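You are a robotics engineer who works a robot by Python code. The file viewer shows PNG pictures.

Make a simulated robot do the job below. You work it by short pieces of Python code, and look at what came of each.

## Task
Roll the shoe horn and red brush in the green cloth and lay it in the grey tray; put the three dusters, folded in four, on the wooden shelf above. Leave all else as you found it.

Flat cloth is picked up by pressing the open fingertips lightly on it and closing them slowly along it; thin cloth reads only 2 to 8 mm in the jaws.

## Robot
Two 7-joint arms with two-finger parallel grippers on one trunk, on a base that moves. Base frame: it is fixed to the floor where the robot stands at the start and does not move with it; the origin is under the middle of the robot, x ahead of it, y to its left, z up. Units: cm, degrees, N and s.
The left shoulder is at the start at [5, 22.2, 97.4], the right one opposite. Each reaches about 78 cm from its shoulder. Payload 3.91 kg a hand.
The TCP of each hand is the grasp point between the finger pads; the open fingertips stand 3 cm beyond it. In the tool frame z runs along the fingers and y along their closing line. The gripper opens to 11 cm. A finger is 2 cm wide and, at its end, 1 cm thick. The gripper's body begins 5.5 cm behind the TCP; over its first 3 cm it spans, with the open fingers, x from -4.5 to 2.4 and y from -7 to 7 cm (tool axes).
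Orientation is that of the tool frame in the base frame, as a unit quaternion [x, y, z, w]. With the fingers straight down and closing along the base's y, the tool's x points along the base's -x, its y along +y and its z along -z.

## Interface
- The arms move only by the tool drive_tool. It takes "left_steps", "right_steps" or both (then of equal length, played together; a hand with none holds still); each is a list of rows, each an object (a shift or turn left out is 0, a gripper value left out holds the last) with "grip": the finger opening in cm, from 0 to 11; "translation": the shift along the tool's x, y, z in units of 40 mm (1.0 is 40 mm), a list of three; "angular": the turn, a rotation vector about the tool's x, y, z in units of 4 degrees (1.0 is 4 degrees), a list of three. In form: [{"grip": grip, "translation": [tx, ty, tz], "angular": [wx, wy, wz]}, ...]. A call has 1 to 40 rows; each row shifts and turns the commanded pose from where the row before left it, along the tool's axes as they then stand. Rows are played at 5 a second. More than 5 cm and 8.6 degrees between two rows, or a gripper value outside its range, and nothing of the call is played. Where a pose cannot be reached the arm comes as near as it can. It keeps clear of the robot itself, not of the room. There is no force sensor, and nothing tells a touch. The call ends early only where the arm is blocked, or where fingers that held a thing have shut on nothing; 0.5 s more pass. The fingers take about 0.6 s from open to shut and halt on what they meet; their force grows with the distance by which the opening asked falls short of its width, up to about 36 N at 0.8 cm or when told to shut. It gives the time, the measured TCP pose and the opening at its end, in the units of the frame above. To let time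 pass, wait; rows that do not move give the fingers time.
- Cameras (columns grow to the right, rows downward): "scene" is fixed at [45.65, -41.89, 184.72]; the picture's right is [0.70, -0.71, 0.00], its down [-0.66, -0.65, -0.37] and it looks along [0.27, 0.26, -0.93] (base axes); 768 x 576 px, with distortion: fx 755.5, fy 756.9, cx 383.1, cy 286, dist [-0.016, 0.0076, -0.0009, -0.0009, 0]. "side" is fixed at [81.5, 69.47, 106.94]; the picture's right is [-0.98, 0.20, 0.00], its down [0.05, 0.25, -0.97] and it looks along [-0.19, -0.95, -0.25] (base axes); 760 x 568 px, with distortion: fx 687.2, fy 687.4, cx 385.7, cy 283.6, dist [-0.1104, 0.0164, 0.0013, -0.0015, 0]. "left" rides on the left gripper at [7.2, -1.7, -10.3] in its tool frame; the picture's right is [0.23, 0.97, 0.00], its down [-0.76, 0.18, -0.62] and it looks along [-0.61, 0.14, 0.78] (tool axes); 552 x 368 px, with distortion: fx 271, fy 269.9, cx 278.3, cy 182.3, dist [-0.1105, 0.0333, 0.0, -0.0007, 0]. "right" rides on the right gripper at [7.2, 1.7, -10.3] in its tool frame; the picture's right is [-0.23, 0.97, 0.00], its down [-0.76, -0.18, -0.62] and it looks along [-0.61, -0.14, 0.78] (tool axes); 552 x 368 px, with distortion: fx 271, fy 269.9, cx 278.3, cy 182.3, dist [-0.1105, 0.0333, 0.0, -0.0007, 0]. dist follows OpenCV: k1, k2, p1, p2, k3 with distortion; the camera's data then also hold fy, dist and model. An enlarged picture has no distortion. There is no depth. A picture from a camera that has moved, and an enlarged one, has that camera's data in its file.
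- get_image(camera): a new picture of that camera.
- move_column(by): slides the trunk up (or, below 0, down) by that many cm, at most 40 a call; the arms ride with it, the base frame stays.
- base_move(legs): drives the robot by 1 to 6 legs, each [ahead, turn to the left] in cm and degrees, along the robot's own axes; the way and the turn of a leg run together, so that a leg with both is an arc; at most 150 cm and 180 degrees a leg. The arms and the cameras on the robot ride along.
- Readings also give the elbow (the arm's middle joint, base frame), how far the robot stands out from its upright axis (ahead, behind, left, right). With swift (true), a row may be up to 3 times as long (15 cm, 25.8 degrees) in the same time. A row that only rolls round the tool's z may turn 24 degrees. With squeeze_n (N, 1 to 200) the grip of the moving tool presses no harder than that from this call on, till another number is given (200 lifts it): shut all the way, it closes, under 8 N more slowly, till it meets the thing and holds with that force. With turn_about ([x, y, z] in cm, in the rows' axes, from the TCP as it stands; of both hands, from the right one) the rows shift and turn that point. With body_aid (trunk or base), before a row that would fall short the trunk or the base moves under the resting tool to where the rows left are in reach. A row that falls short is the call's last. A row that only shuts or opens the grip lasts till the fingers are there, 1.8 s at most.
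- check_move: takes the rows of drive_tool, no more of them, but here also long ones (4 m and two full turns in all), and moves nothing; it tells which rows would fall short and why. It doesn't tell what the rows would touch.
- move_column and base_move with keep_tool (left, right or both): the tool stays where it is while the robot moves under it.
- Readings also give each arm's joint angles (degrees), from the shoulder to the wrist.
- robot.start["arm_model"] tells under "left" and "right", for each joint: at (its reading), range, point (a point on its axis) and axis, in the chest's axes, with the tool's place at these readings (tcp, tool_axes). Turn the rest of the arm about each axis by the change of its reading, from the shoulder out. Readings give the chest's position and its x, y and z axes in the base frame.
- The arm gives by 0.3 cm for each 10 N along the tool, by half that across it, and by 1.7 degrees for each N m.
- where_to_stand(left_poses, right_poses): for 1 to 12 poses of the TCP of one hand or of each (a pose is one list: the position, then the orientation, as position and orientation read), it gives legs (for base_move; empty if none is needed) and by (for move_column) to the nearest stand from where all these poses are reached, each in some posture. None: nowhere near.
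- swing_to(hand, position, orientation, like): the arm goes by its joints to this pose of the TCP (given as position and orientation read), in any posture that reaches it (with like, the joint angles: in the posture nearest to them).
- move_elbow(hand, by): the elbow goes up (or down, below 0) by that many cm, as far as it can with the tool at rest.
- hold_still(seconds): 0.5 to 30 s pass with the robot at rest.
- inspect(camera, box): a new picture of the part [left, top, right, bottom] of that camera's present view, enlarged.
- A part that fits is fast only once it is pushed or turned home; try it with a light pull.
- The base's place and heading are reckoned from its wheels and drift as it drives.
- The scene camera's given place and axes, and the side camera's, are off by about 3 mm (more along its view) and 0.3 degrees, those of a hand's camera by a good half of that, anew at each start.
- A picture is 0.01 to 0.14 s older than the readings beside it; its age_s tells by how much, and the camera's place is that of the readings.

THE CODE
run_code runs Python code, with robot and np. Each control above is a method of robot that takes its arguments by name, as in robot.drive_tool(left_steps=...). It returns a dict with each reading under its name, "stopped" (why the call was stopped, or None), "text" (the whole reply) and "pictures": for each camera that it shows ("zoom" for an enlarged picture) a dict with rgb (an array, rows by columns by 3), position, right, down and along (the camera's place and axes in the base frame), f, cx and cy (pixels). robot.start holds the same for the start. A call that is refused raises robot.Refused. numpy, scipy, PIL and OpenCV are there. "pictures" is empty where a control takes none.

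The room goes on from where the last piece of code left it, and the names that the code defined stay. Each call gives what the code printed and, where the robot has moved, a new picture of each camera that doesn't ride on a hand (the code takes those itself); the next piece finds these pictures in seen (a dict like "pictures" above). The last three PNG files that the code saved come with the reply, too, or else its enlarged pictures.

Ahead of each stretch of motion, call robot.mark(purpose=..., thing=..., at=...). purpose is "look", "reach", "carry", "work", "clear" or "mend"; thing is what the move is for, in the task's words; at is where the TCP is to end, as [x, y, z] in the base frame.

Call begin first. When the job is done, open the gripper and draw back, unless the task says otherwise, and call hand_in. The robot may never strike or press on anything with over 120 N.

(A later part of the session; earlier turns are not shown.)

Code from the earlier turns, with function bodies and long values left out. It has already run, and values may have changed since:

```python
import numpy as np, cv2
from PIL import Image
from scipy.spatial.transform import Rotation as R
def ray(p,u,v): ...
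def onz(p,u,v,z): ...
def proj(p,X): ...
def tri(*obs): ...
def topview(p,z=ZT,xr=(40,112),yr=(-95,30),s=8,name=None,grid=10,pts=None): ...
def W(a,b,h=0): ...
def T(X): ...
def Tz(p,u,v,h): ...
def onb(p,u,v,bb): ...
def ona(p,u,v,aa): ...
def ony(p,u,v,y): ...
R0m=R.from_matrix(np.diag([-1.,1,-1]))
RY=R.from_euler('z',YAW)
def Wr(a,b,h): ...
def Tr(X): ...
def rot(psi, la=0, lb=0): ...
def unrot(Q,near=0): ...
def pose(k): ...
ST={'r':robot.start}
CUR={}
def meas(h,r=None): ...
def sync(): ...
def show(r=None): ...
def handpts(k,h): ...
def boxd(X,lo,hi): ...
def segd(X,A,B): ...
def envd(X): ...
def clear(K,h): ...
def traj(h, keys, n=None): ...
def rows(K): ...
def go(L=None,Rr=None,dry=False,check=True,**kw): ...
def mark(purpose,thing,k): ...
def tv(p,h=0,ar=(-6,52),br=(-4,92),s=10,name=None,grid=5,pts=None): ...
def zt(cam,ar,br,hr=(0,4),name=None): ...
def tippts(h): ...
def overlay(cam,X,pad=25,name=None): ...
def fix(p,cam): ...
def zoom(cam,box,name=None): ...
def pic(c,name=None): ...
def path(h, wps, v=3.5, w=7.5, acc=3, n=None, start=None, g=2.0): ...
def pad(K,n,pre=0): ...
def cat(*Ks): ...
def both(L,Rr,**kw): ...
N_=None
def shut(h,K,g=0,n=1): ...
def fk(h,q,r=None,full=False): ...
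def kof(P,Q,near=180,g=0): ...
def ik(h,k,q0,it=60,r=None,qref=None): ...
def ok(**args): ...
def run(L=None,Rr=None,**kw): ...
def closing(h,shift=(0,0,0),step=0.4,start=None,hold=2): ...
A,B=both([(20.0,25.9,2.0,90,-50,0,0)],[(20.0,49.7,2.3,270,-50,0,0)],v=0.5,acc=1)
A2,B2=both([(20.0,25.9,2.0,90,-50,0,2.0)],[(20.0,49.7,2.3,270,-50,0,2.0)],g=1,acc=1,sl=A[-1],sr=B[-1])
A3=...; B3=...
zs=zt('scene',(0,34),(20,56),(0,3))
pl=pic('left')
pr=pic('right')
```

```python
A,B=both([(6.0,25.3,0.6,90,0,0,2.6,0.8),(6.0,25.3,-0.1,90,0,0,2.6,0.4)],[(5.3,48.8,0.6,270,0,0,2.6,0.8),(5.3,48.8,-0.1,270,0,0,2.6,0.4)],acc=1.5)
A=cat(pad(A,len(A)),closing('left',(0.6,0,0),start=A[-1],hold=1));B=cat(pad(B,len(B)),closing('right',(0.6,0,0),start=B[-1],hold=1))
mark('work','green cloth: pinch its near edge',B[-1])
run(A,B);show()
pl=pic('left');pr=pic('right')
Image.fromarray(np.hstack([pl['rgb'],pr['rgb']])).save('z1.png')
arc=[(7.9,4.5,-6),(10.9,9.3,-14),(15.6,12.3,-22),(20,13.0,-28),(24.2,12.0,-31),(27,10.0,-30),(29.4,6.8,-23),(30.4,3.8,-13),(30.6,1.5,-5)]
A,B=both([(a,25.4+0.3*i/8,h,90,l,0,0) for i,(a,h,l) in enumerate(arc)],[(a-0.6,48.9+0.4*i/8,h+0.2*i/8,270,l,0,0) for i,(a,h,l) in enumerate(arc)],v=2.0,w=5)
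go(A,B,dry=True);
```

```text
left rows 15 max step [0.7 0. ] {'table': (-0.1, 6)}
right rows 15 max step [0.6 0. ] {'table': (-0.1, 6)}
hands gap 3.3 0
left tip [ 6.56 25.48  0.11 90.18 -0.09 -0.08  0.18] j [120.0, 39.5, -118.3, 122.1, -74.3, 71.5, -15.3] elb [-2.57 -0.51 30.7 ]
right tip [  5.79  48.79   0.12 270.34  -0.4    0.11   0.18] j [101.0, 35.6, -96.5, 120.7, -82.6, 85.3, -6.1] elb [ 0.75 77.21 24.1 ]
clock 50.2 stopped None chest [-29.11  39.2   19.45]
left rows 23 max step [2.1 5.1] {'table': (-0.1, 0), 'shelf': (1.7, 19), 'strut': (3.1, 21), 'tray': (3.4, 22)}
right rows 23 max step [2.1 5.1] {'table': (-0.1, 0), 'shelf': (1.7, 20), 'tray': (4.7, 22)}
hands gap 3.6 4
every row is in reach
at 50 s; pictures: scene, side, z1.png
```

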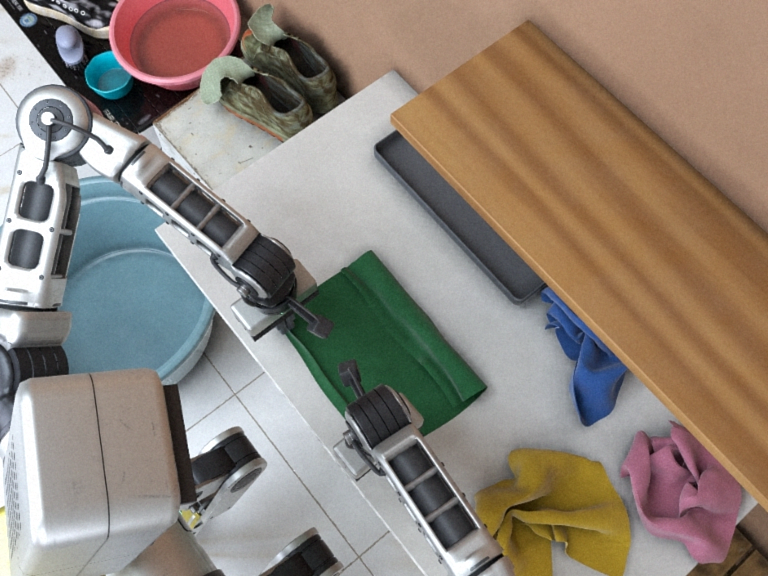

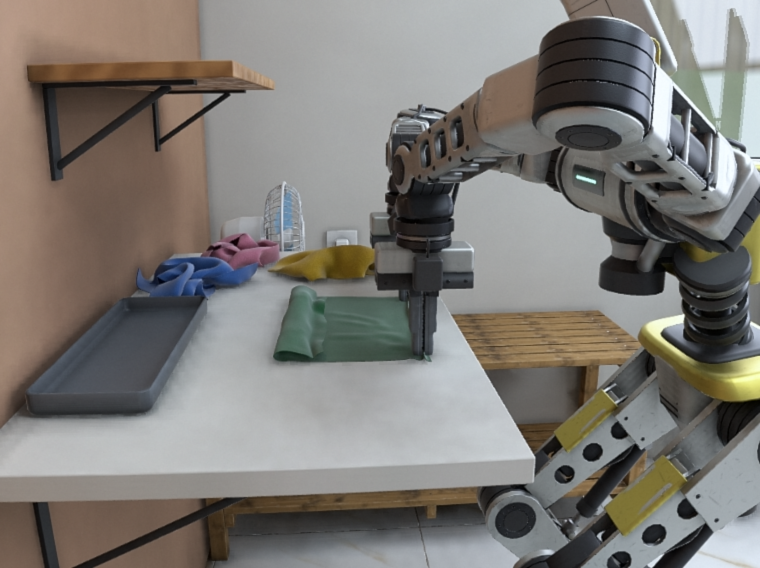

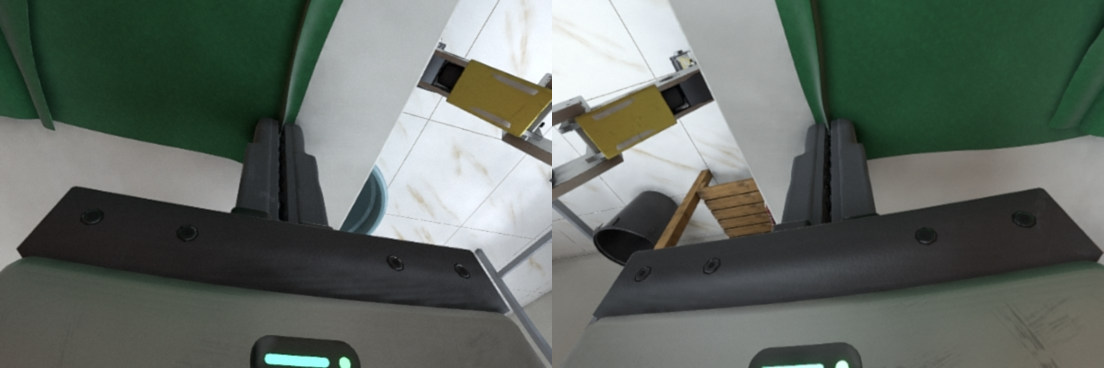

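```python
arc=[(7.8,4.4,-6),(10.7,9.1,-14),(15.3,12.0,-22),(19.6,12.7,-28),(23.7,11.7,-31),(26.5,9.7,-30),(28.8,6.6,-23),(29.8,3.7,-13),(30.0,1.5,-5)]
A,B=both([(a,25.4+0.3*i/8,h,90,l,0,0) for i,(a,h,l) in enumerate(arc)],[(a-0.5,48.9+0.4*i/8,h+0.3*i/8,270,l,0,0) for i,(a,h,l) in enumerate(arc)],v=2.0,w=5)
mark('work','green cloth: wind its long side over the bundle',B[-1])
run(A,B);show()
zt('side',(16,34),(24,50),(0,5),'z2.png');
zt('scene',(14,34),(20,56),(0,3),'z3.png');
pl=pic('left');pr=pic('right')
Image.fromarray(np.hstack([pl['rgb'],pr['rgb']])).save('z1.png')
```

```text
left rows 23 max step [2. 5.] {'table': (-0.1, 0), 'shelf': (2.0, 20), 'strut': (3.4, 22), 'tray': (4.0, 22)}
right rows 23 max step [2. 5.] {'table': (-0.1, 0), 'shelf': (1.9, 20), 'tray': (5.2, 23)}
hands gap 3.5 4
left tip [30.01 25.8   1.46 90.33 -5.36 -0.01  0.18] j [105.5, 17.6, -113.1, 59.5, -71.2, 78.2, -51.5] elb [ 4.14  9.79 26.4 ]
right tip [ 29.45  49.27   1.79 270.17  -5.28   0.06   0.18] j [96.9, 15.2, -94.4, 58.2, -86.5, 87.4, -47.5] elb [ 4.96 67.37 22.8 ]
clock 55.2 stopped None chest [-29.05  39.19  19.42]
at 55 s; pictures: scene, side, z2.png, z3.png, z1.png
```

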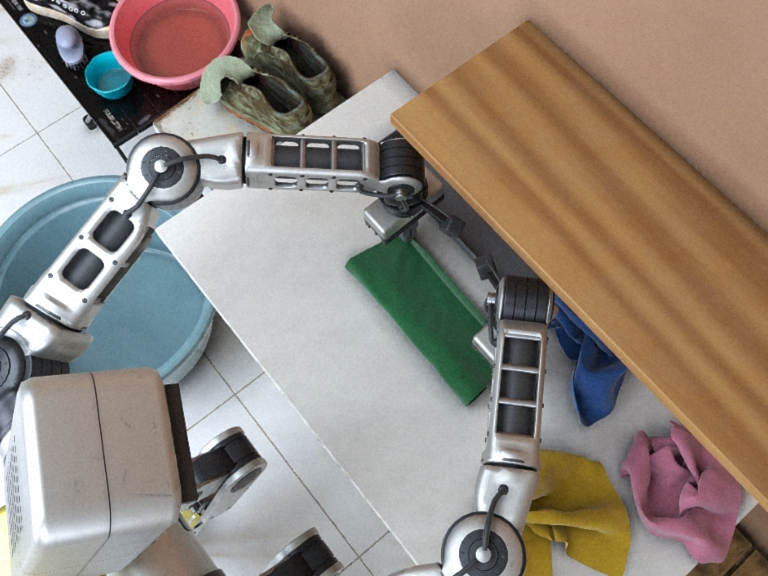

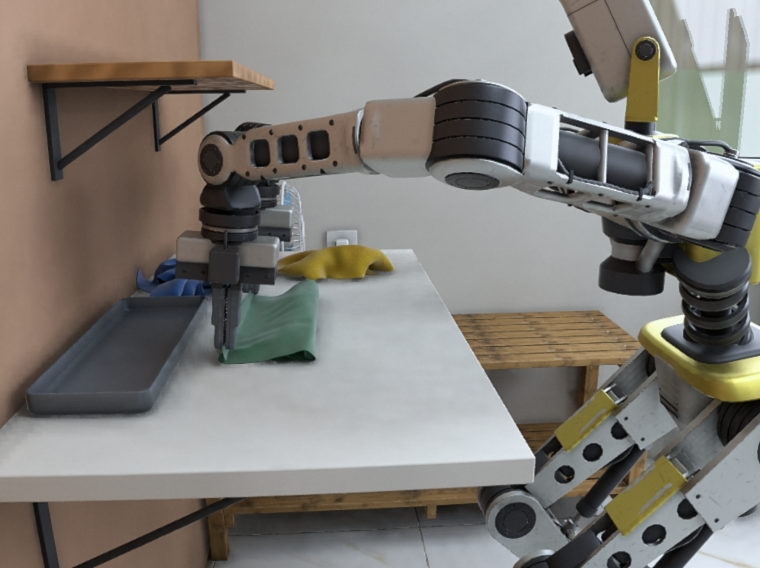

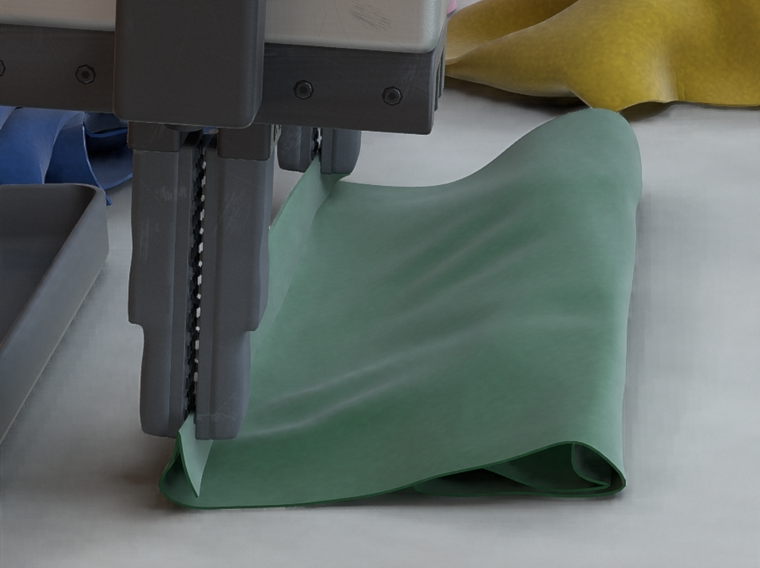

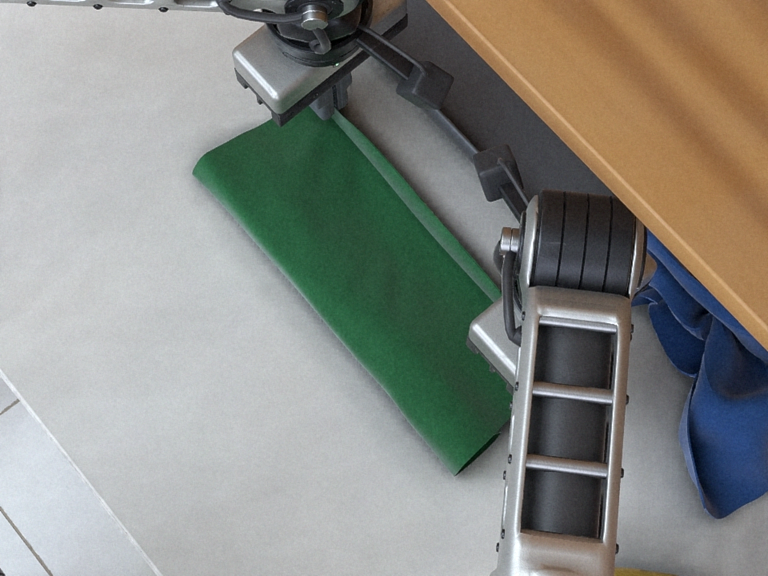

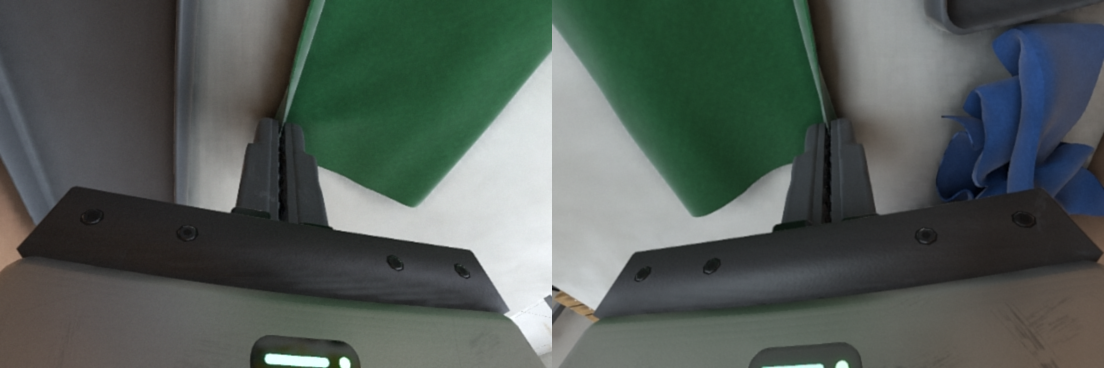

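```python
A,B=both([(31.5,25.8,1.1,90,0,0,0)],[(31.1,49.3,1.2,270,0,0,0)],v=0.7,w=3,acc=1.5)
A2,B2=both([(31.7,25.8,1.1,90,0,0,2.0)],[(31.3,49.3,1.2,270,0,0,2.0)],g=1,acc=1,sl=A[-1],sr=B[-1])
A3,B3=both([(31.7,25.6,3.2,90,-2,0,2.0,1.2),(27.5,28,4.8,90,-8,0,4),(22.0,36,5.2,90,-3,0,6.5),(21.8,39.3,4.6,90,0,0,6.5)],
           [(31.3,49.6,3.2,270,-2,0,2.0,1.2),(26,55,6,262,-10,3,3),(17,63,10,240,-12,5,4),(12,68,12,220,-15,5,4)],v=2.8,w=6,sl=A2[-1],sr=B2[-1])
mark('reach','green cloth bundle',[21.8,39.3,0.35,90])
run(cat(A,A2,A3),cat(B,B2,B3));show()
zt('side',(16,34),(24,50),(0,5),'z2.png');
zs=zt('scene',(14,36),(20,56),(0,3));
pl=pic('left')
Image.fromarray(np.hstack([tv(zs,1,(14,36),(20,56),22,grid=2),tv(pl,1,(14,36),(28,54),22,grid=2)])).save('z3.png')
Image.fromarray(np.hstack([pl['rgb'],pic('right')['rgb']])).save('z1.png')
```

```text
left rows 24 max step [2.2 2.7] {'table': (1.1, 8), 'shelf': (0.5, 14), 'strut': (0.7, 13), 'tray': (1.3, 8)}
right rows 24 max step [3.4 5.7] {'table': (1.2, 4), 'shelf': (0.1, 13), 'tray': (3.0, 8)}
hands gap 3.5 5
left tip [21.87 39.36  4.53 90.34 -0.25 -0.07  6.49] j [109.9, 4.6, -109.0, 65.3, -64.8, 83.4, -33.6] elb [ 4.3  16.52 28.9 ]
right tip [ 11.92  68.09  12.04 220.19 -15.07   5.12   3.89] j [111.9, 71.0, -87.0, 116.0, -80.2, 93.8, 6.3] elb [-13.52  88.9   23.8 ]
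clock 60.6 stopped None chest [-29.05  39.18  19.38]
at 61 s; pictures: scene, side, z2.png, z3.png, z1.png
```

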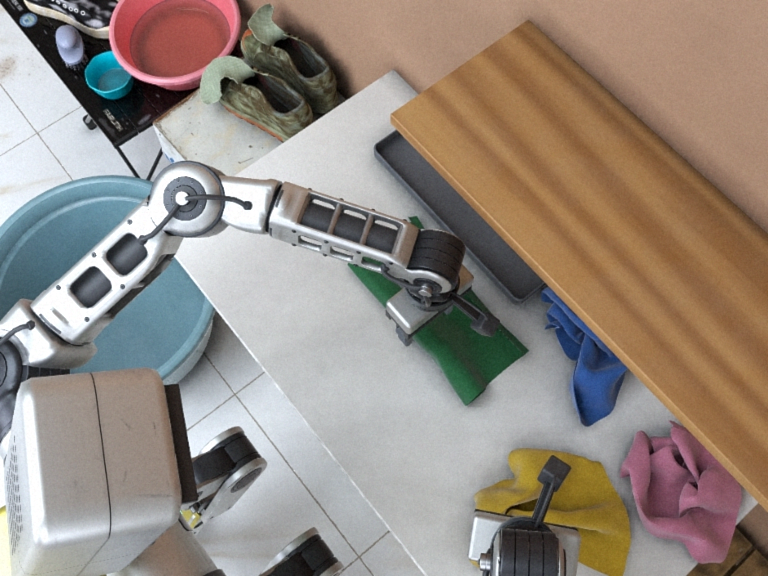

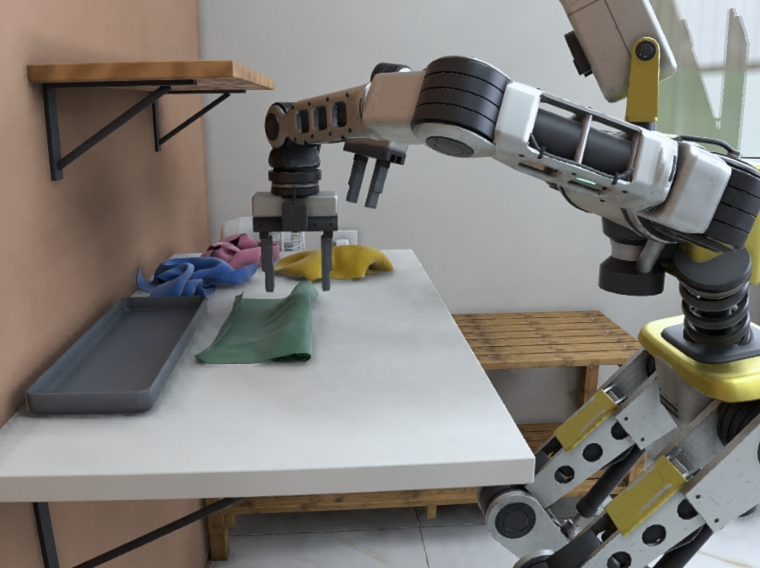

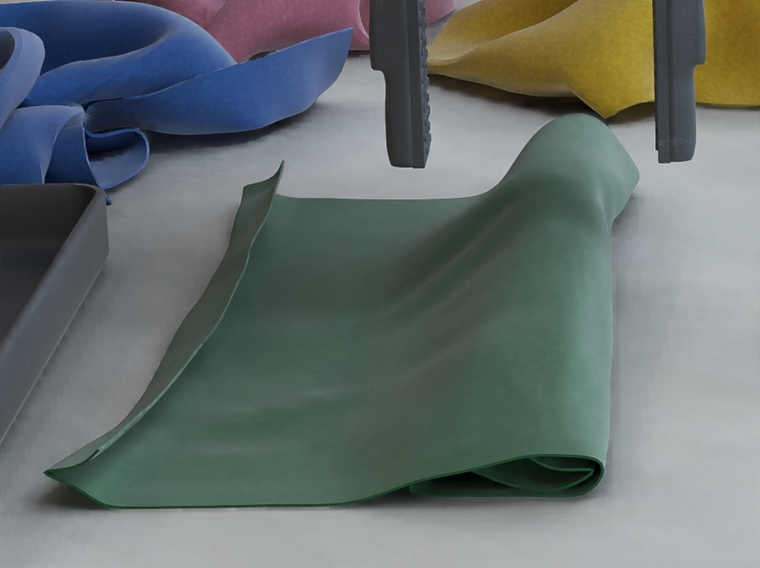

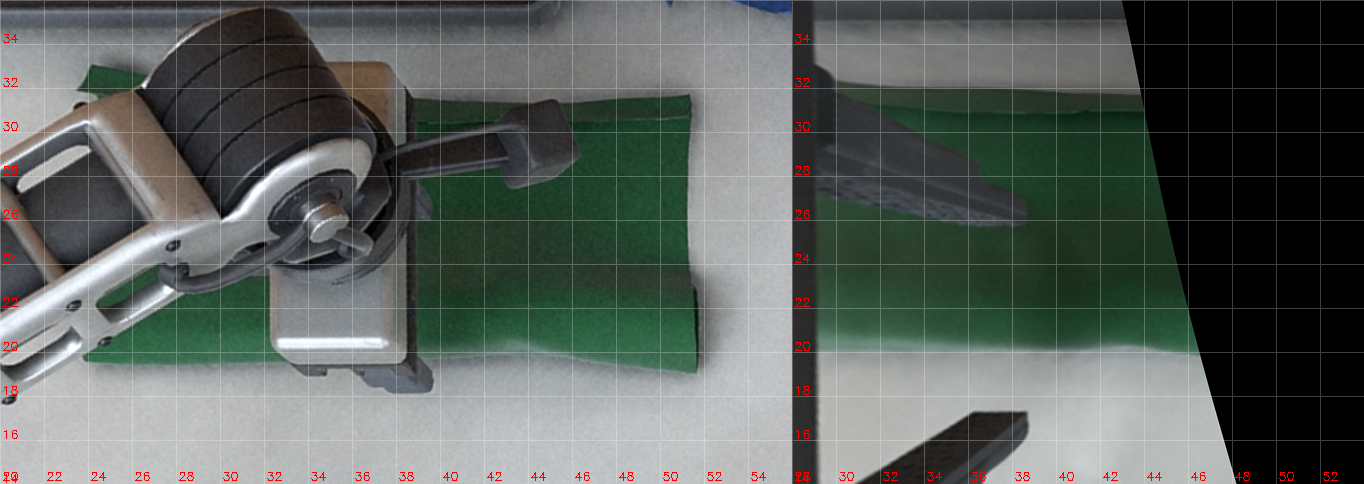

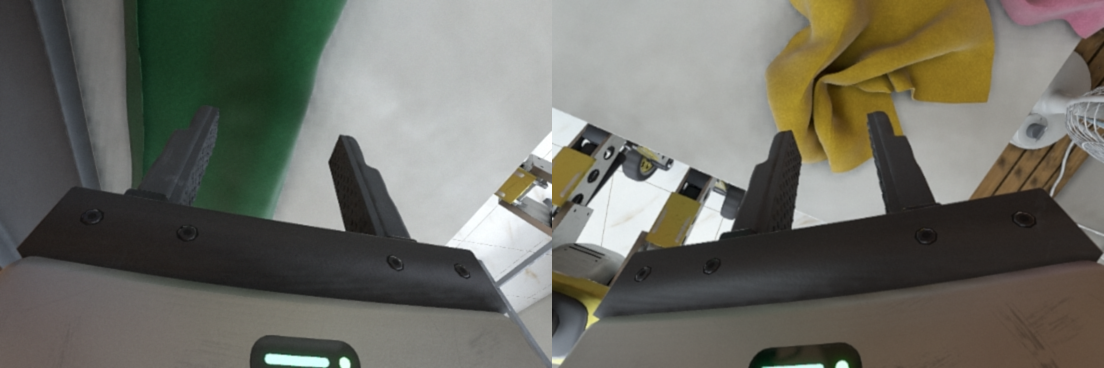

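```python
def kk(a,b,h,psi,pitch,side,g):
    # lean 'side' (towards +b) first, then pitch about the b axis (towards +a)
    Q=RY*R.from_euler('y',pitch,degrees=True)*R.from_euler('x',side,degrees=True)*R.from_euler('z',psi,degrees=True)*R0m
    return (a,b,h,*unrot(Q,psi),g)
def sim(h,K,q=None):
    q=np.array(ST['r'][h+'_joint angles'] if q is None else q);out=[]
    for k in K:
        q,e=ik(h,k,q); P,Q,pts,_=fk(h,q,full=True); out.append(np.concatenate([q,[e],Tr(pts[3]),Tr(pts[5])]))
    return np.array(out)
for side in (0,-15,-25):
    A=path('left',[kk(22.1,39.3,0.5,90,0,side,6.5),kk(22.1,39.3,3,90,-15,side,6.5),kk(22,39.3,6,90,-50,side,6.5),kk(22,39.3,7,90,-88,side,2)])
    print(side,sim('left',A)[-1]); go(A,None,dry=True)
B=path('right',[kk(20.5,50,11,270,0,25,7.5),kk(20.8,43.3,4.8,270,0,25,7.5),kk(28,39,7,270,-25,25,3),kk(37,35,5.5,270,-42,25,3),kk(42.5,34,2.2,270,-50,25,3)])
print(sim('right',B)[::4]);go(None,B,dry=True);
```

```text
0 [ 119.14  -10.99 -139.11  115.17 -152.25   95.82   59.82    0.01    2.02
   23.99   32.16    0.01   39.3     7.76]
left rows 18 max step [2.  8.3] {'table': (0.5, 3), 'shelf': (2.3, 0)}
every row is in reach
-15 [ 126.27  -12.04 -147.    121.84 -164.     86.33   73.1     1.85    0.26
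   24.31   35.11   -0.09   35.09    8.33]
left rows 18 max step [1.7 8.4] {'table': (0.3, 4), 'shelf': (2.3, 0)}
left hand would fall short: row 16 (row 16: joint 3, 5 at its end (1 is at the shoulder); short by 0.3 cm and 3.0 degrees; another posture of the arm reaches the last pose; with body_aid the robot looks for a place from which the rows are in reach)
-25 [ 132.04  -18.4  -147.    125.   -164.     82.17   88.64    7.23   -2.18
   27.46   36.81   -1.95   35.54    9.1 ]
left rows 20 max step [1.4 8.1] {'table': (0.1, 5), 'shelf': (2.3, 0)}
left hand would fall short: row 16, 17, 18, 19 (row 16: joint 5 at its end (1 is at the shoulder); short by 0.2 cm and 6.0 degrees; another posture of the arm reaches the last pose; with body_aid the robot looks for a place from which the rows are in reach)
[[ 111.86   70.71  -87.09  115.94  -80.35   93.84    6.54    0.    -13.34
    88.88   23.84    6.32   69.9    33.17]
 [ 107.96   60.92  -86.48  103.64  -73.26   90.81  -15.63    0.     -8.79
    86.5    24.5    12.09   68.51   33.09]
 [ 102.3    47.15  -84.21   89.05  -66.61   87.73  -39.08    0.     -3.
    81.94   24.2    18.57   64.36   31.86]
 [  99.27   36.01  -84.6    84.5   -67.32   82.29  -40.11    0.      0.74
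    77.37   23.64   20.6    57.29   29.58]
 [  96.16   27.85  -87.81   84.44  -76.19   71.17  -35.73    0.      2.94
    73.62   22.38   20.31   50.75   25.34]
 [  96.59   20.6   -92.09   79.75  -98.52   53.4   -33.81    0.      4.25
    70.09   22.59   20.81   46.46   23.47]
 [  89.47    7.95  -95.1    56.65 -110.02   36.    -40.59    0.      5.64
    63.64   18.93   26.17   43.47   16.7 ]]
right rows 26 max step [3.4 8.3] {'table': (0.0, 26), 'shelf': (1.4, 11), 'wall': (4.2, 26), 'tray': (1.1, 26)}
right hand would fall short: row 13, 14, 15, 16, 17, 18, 19, 20, 21, 22, 23, 24, 25, 26 (row 13: the arm would meet the other arm; short by 0.7 cm and 0.0 degrees; the last pose is in reach with the trunk moved by -15.0 cm; with body_aid the robot looks for a place from which the rows are in reach)
at 61 s; pictures: scene, side
```

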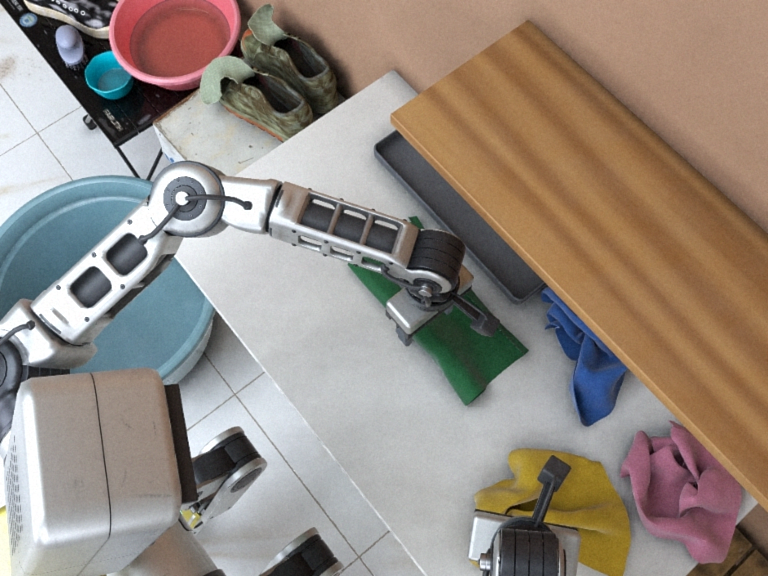

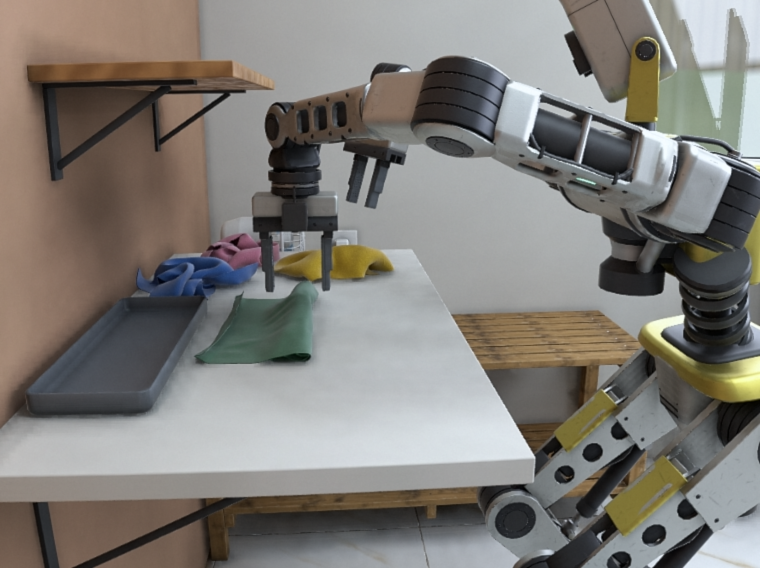

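```python
A=path('left',[(22.1,39.4,2,90,0,0,6.5,1.5),(22.1,39.4,0.4,90,0,0,6.5,1.0)],acc=2)
A=cat(A,closing('left',start=A[-1],step=1.0,hold=2))
run(A,None,squeeze_n=14);show()
zt('side',(16,34),(24,50),(0,5),'z2.png');
Image.fromarray(np.hstack([pic('left')['rgb'],pic('right')['rgb']])).save('z1.png')
```

```text
left rows 15 max step [1.2 0. ] {'table': (0.4, 6), 'shelf': (2.3, 0)}
left tip [22.24 39.45  0.3  90.34 -0.25 -0.07  1.89] j [105.7, 4.2, -110.8, 65.5, -67.4, 79.3, -33.1] elb [ 4.93 16.75 26.8 ]
right tip [ 11.95  68.09  12.04 220.19 -15.07   5.12   3.89] j [111.9, 70.9, -87.1, 115.9, -80.2, 93.8, 6.2] elb [-13.42  88.89  23.8 ]
clock 65.7 stopped None chest [-29.05  39.19  19.38]
at 66 s; pictures: scene, side, z2.png, z1.png
```

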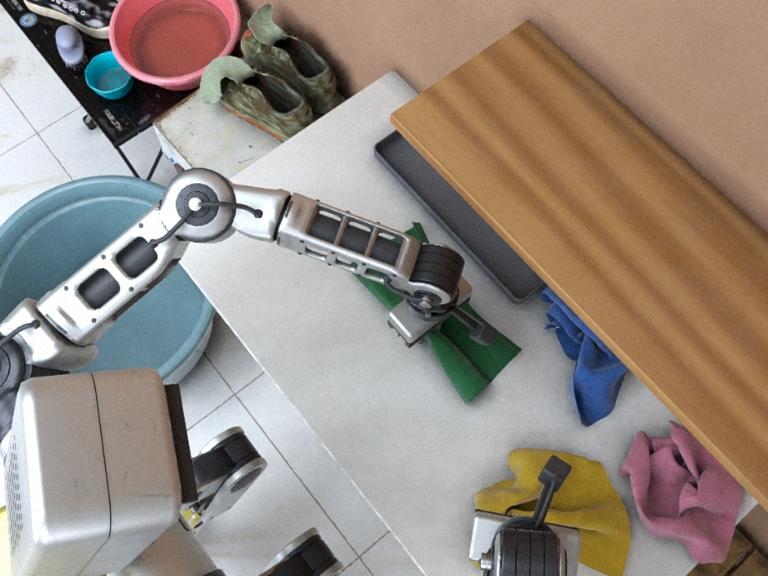

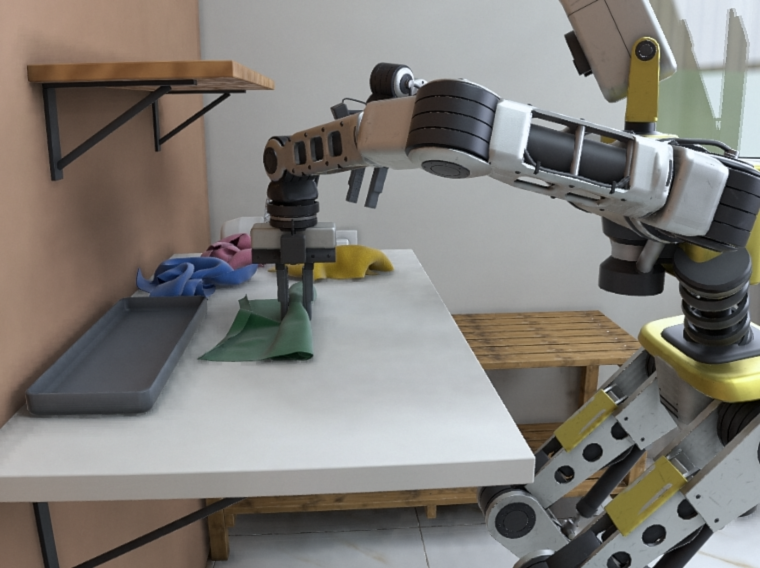

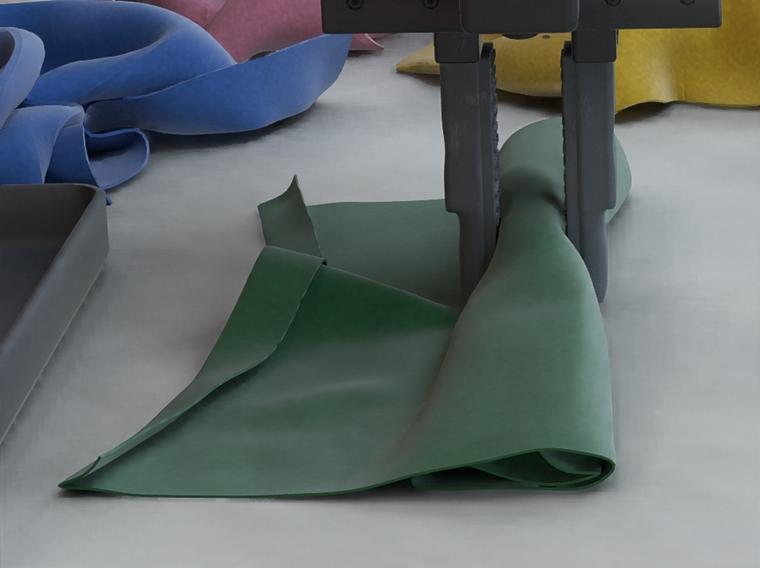

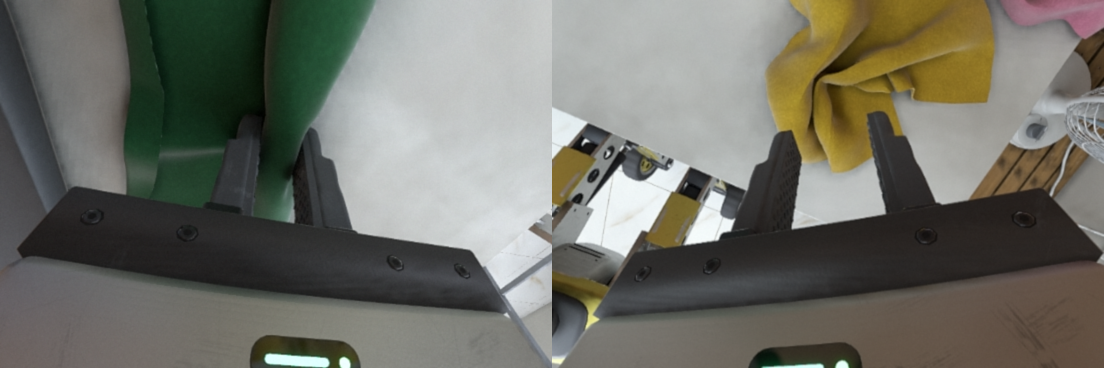

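```python
A,B=both([kk(22.3,39.2,2.5,90,-8,0,0),kk(23,38,5.5,90,-40,0,0),kk(23.7,36.5,7.0,90,-70,0,0),kk(24,36,7.3,90,-88,0,0)],
         [kk(16,62,11.5,250,-8,15,6),kk(20,54,10.5,270,0,25,7.5)],v=1.8,w=6.5)
mark('work','green cloth bundle: roll it on',A[-1])
run(A,B);show()
zt('side',(16,32),(20,50),(0,11),'z2.png');
zt('scene',(14,34),(18,54),(3,9),'z3.png');
Image.fromarray(np.hstack([pic('left')['rgb'],pic('right')['rgb']])).save('z1.png')
```

```text
left rows 17 max step [1.1 6.3] {'table': (0.4, 0), 'shelf': (5.3, 2)}
right rows 17 max step [1.3 4.9] {'shelf': (2.0, 17)}
hands gap 8.7 17
left tip [ 24.07  36.08   7.22  90.19 -87.99   0.39   1.89] j [117.1, -2.5, -140.3, 116.2, -159.7, 94.3, 56.2] elb [ 3.14 19.57 31.6 ]
right tip [ 19.97  54.04  10.5  269.85  -0.01  24.96   7.39] j [101.0, 44.5, -85.5, 86.3, -64.7, 85.2, -45.8] elb [-1.95 80.94 23.9 ]
clock 69.6 stopped None chest [-29.04  39.19  19.43]
at 70 s; pictures: scene, side, z2.png, z3.png, z1.png
```

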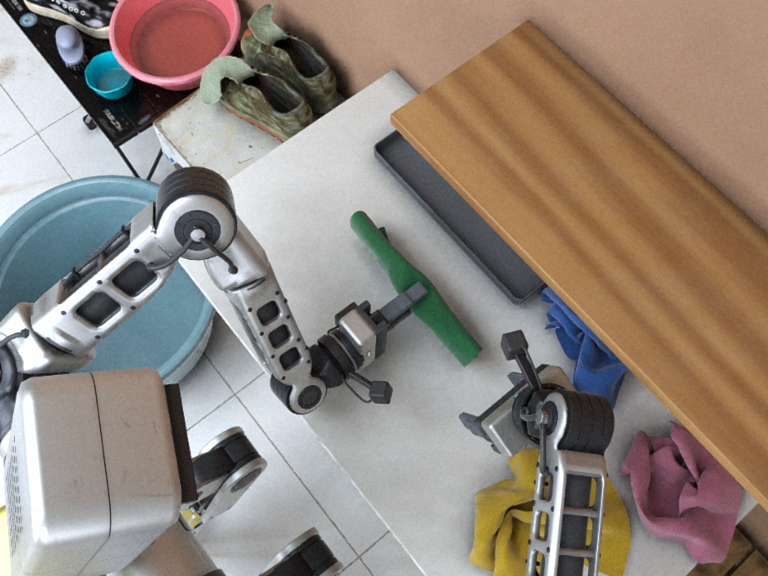

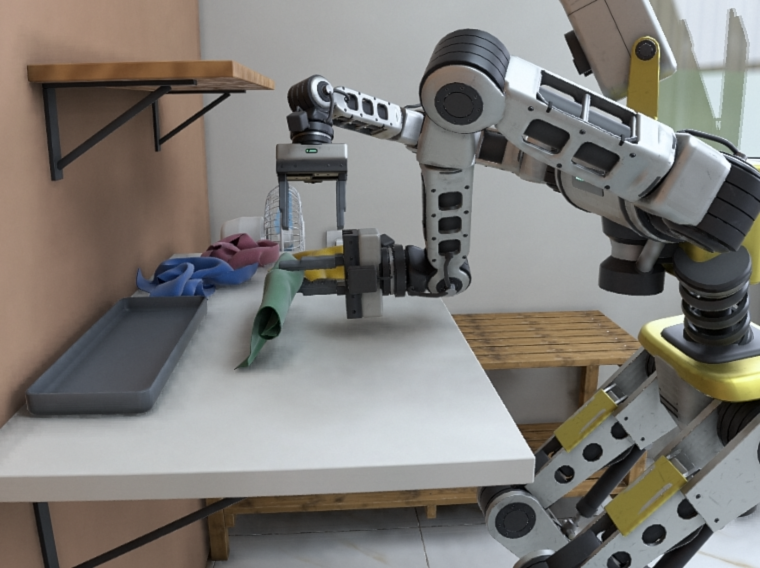

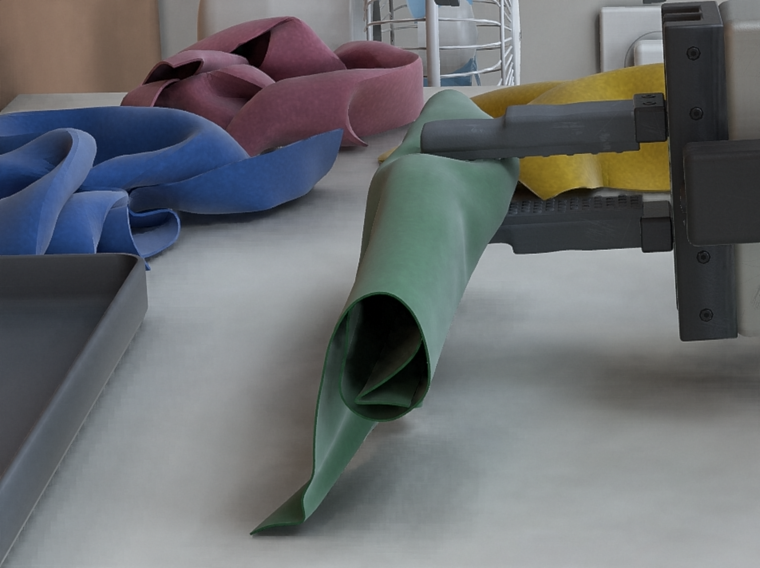

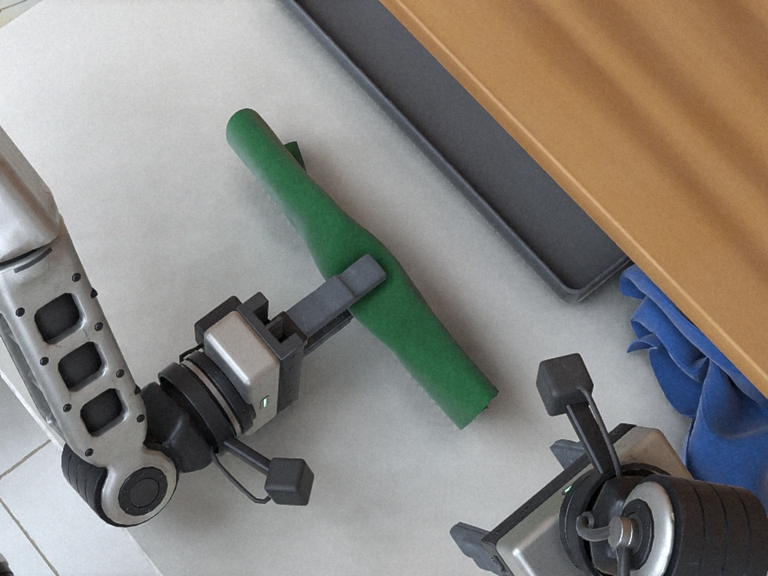

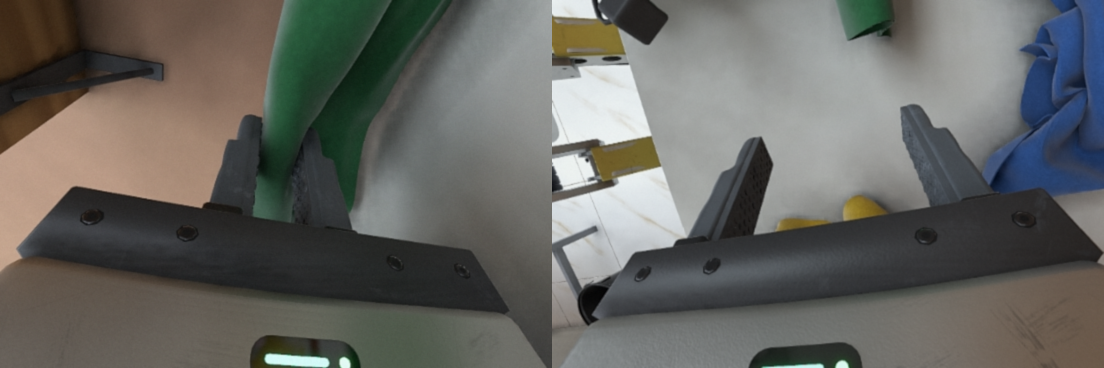

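```python
zs=zt('scene',(14,34),(18,54),(3,9)); tv(zs,7.2,(16,32),(18,52),28,'z3.png',grid=2)
zd=zt('side',(16,32),(20,50),(0,11))
print('left end',T(tri((zs,243,112),(zd,385,293))[0]),[onb(zd,*q,21) for q in[(385,293),(385,419),(253,533),(343,360),(429,360)]])
B=path('right',[kk(22.6,45,10.3,270,0,25,7),kk(23,41.3,8,270,0,25,7)+(1.5,),kk(23,40.0,5.4,270,0,25,7)+(1.2,)],acc=2)
go(pad(CUR['left'][None],len(B)-1),B,dry=True);
```

```text
left end [24.2  20.94  7.92] [array([24.11, 21.  ,  7.87]), array([24.27, 21.  ,  4.06]), array([28.24, 21.  ,  0.65]), array([25.39, 21.  ,  5.89]), array([22.94, 21.  ,  5.82])]
left rows 11 max step [0 0] {'table': (2.3, 11)}
right rows 11 max step [3.2 0. ] {'table': (5.0, 11), 'shelf': (-0.5, 4)}
hands gap 2.0 11
every row is in reach
at 70 s; pictures: scene, side, z3.png
```

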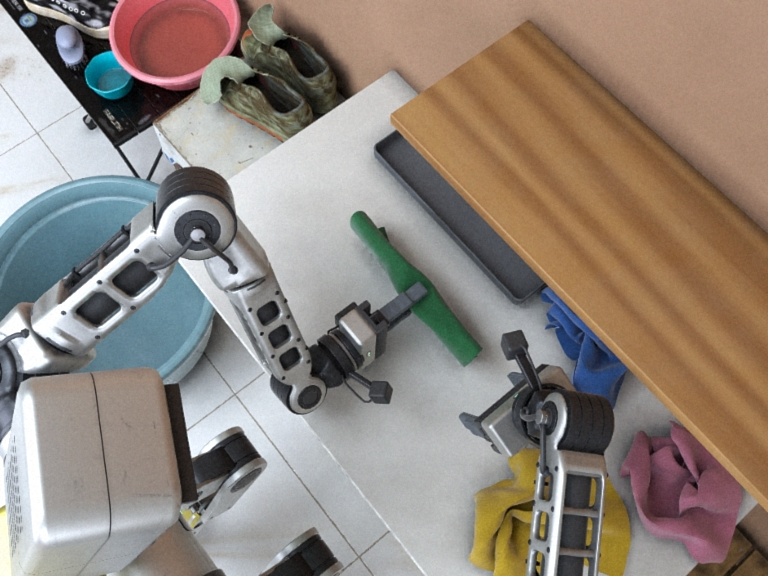

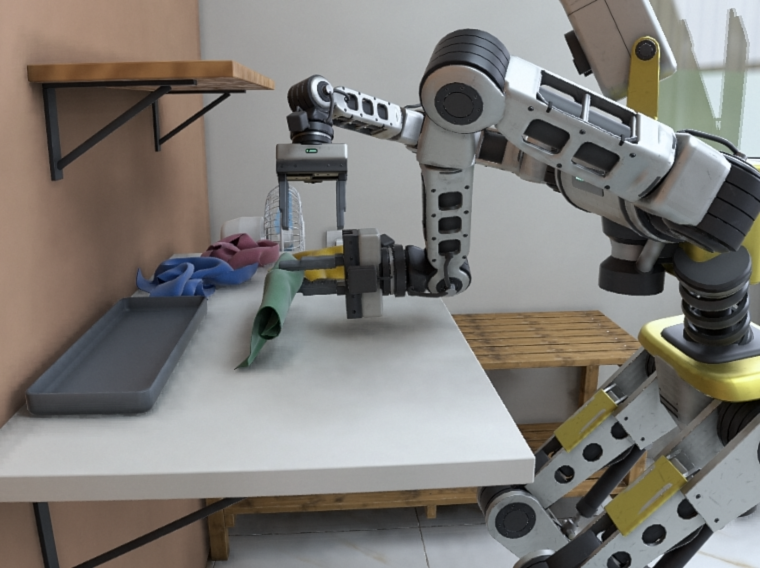

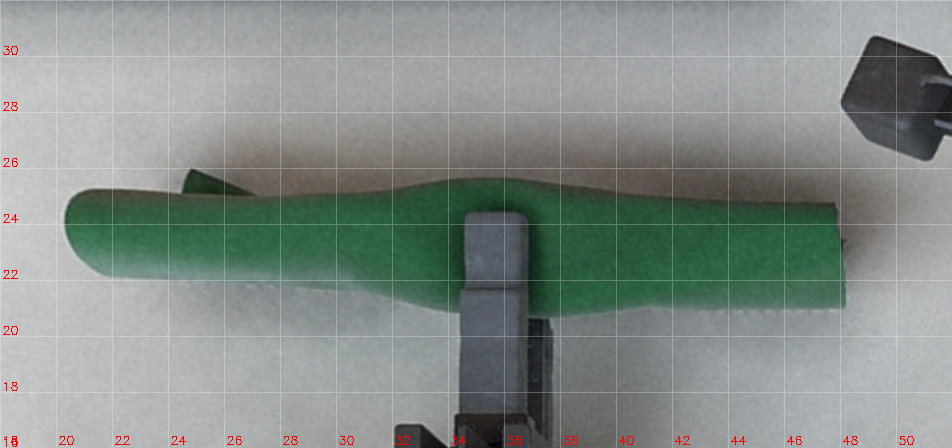

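```python
def run(L=None,Rr=None,minc=0.4,**kw):
    Ks=go(L,Rr,dry=True,check=False)
    for h,K in Ks.items():
        c=clear(K,h)
        if min(c['shelf'][0],c['strut'][0],c['wall'][0])<minc: raise RuntimeError('too near '+str(c))
    if not ok(**{h+'_steps':rows(K)[0] for h,K in Ks.items()}): raise RuntimeError('not in reach')
    r=go(L,Rr,**kw)
    if 'out of reach' in r['text'] or 'blocked' in r['text'] or r['stopped']:
        print(r['text']); sync(); raise RuntimeError('fell short')
    return r
B=path('right',[kk(21.6,52,7.4,270,0,25,7),kk(22.8,47,6.3,270,0,25,7)+(2.5,),kk(22.9,40.2,5.5,270,0,25,7)+(1.8,)],acc=2)
B=cat(B,closing('right',start=B[-1],step=1.1,hold=2))
mark('work','green cloth roll: take it over to roll on',B[-1])
run(None,B,squeeze_n=14);show()
zt('side',(16,32),(20,50),(0,11),'z2.png');
Image.fromarray(np.hstack([pic('left')['rgb'],pic('right')['rgb']])).save('z1.png')
```

```text
right rows 19 max step [2.4 0. ] {'table': (5.1, 19), 'shelf': (1.8, 1)}
left tip [ 24.01  36.08   7.29  90.4  -88.28   0.48   1.91] j [117.1, -2.5, -140.3, 116.3, -159.9, 94.7, 56.5] elb [ 3.14 19.57 31.6 ]
right tip [ 22.94  40.26   5.48 269.85  -0.08  25.04   2.68] j [95.7, 22.7, -87.5, 75.1, -70.8, 76.0, -38.3] elb [ 3.98 71.11 22.3 ]
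clock 75.8 stopped None chest [-29.05  39.19  19.43]
at 77 s; pictures: scene, side, z2.png, z1.png
```

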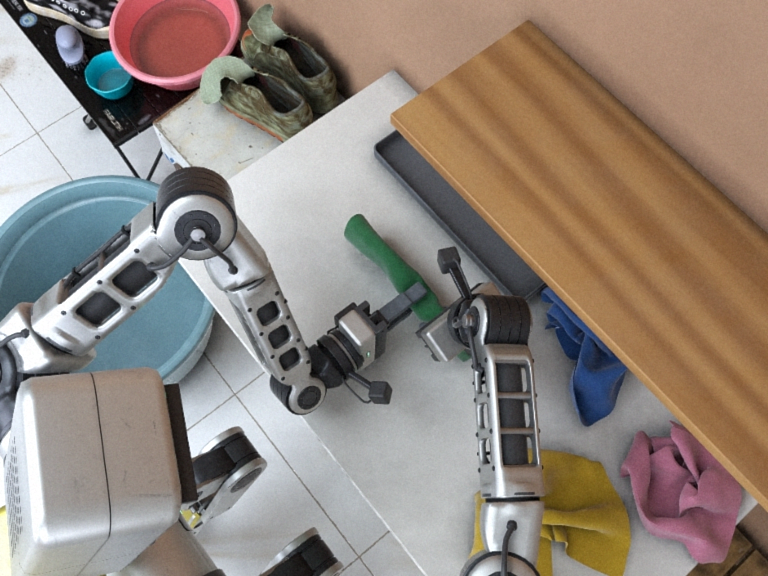

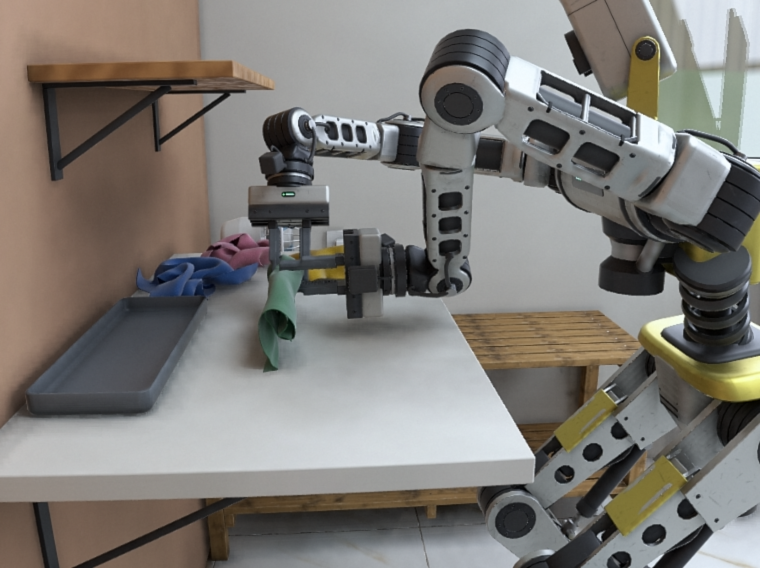

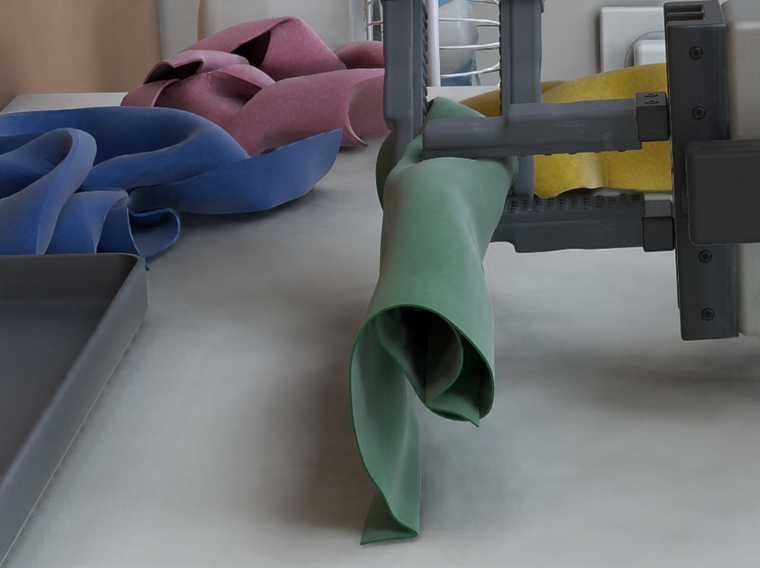

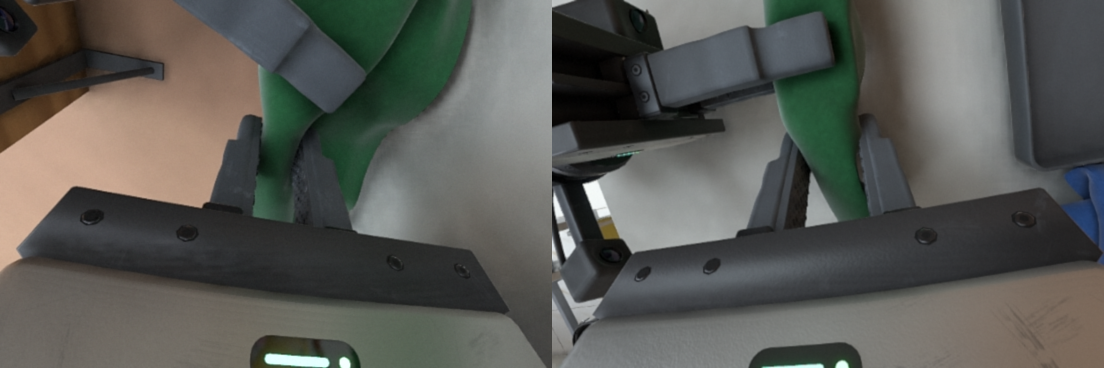

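```python
A0=path('left',[(N_,N_,N_,N_,N_,N_,5.0)],g=1.6,acc=1)
A=cat(A0,path('left',[kk(19.5,33,8,90,-80,0,5),kk(16,26,10,95,-50,0,5),kk(13,20,12,115,-22,-5,4)],start=A0[-1],v=2.5,w=6.5))
B=path('right',[kk(26.5,39.2,5.4,270,-4,25,0),kk(32,36.5,5.8,270,-18,25,0),kk(37.5,34.4,5.3,270,-34,25,0),kk(41.2,33.9,3.9,270,-46,25,0),kk(42.4,33.9,2.6,270,-52,25,0)+(1.0,)],v=1.8,w=5)
n=max(len(A)-1,len(B)-1+4);A=pad(A,n);B=pad(B,n,4)
mark('carry','green cloth roll into the grey tray',B[-1])
run(A,B);show()
zt('side',(34,48),(12,46),(0,6),'z2.png');
zt('scene',(30,48),(8,48),(0,4),'z3.png');
Image.fromarray(np.hstack([pic('left')['rgb'],pic('right')['rgb']])).save('z1.png')
```

```text
left rows 21 max step [2.  6.7] {'table': (2.3, 5)}
right rows 21 max step [1.7 5.4] {'table': (1.6, 21), 'shelf': (1.6, 9), 'wall': (5.3, 21), 'tray': (1.2, 20)}
hands gap 2.3 1
STOPPED clock: 82.4
left_position: [67.86, -0.64, 92.6]
left_orientation: [0.791, -0.579, 0.189, -0.059]
left_gripper_width: 4.07
left_joint angles: [140.6, 53.8, -121.2, 123.4, -78.1, 70.5, -1.5]
left_elbow: [48.1, 27.6, 111.4]
right_position: [94.4, -19.2, 82.31]
right_orientation: [0.591, 0.656, 0.43, 0.19]
right_gripper_width: 1.61
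right_joint angles: [90.1, 6.0, -101.0, 53.4, -111.3, 29.1, -37.9]
right_elbow: [57.0, -42.5, 97.1]
left joints allow a turn about the tool's z of: [170.0, -180.0]
right joints allow a turn about the tool's z of: [250.0, -140.0]
trunk travel left (down, up): [-21.6, 26.6]
robot x, y, heading: [24.99, -15.15, -6.9]
stands out: [73.0, 29.0, 52.0, 30.0]
chest position: [25.1, -15.25, 97.44]
chest axes: [[0.9933, -0.1157, 0.0], [0.1157, 0.9933, 0.0], [0.0, 0.0, 1.0]]
stopped in row 21 (right hand): the held thing left the tool; the commanded pose is now the measured one
clock: 82.4
left_position: [67.86, -0.64, 92.6]
left_orientation: [0.791, -0.579, 0.189, -0.059]
left_gripper_width: 4.07
left_joint angles: [140.6, 53.8, -121.2, 123.4, -78.1, 70.5, -1.5]
left_elbow: [48.1, 27.6, 111.4]
right_position: [94.4, -19.2, 82.31]
right_orientation: [0.591, 0.656, 0.43, 0.19]
right_gripper_width: 1.61
right_joint angles: [90.1, 6.0, -101.0, 53.4, -111.3, 29.1, -37.9]
right_elbow: [57.0, -42.5, 97.1]
left joints allow a turn about the tool's z of: [170.0, -180.0]
right joints allow a turn about the tool's z of: [250.0, -140.0]
trunk travel left (down, up): [-21.6, 26.6]
robot x, y, heading: [24.99, -15.15, -6.9]
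stands out: [73.0, 29.0, 52.0, 30.0]
chest position: [25.1, -15.25, 97.44]
chest axes: [[0.9933, -0.1157, 0.0], [0.1157, 0.9933, 0.0], [0.0, 0.0, 1.0]]
stopped in row 21 (right hand): the held thing left the tool; the commanded pose is now the measured one
Traceback (most recent call last):
  File "code31", line 7, in <module>
    run(A,B);show()
    ~~~^^^^^
  File "code30", line 10, in run
    print(r['text']); sync(); raise RuntimeError('fell short')
                              ^^^^^^^^^^^^^^^^^^^^^^^^^^^^^^^^
RuntimeError: fell short
at 83 s; pictures: scene, side
```

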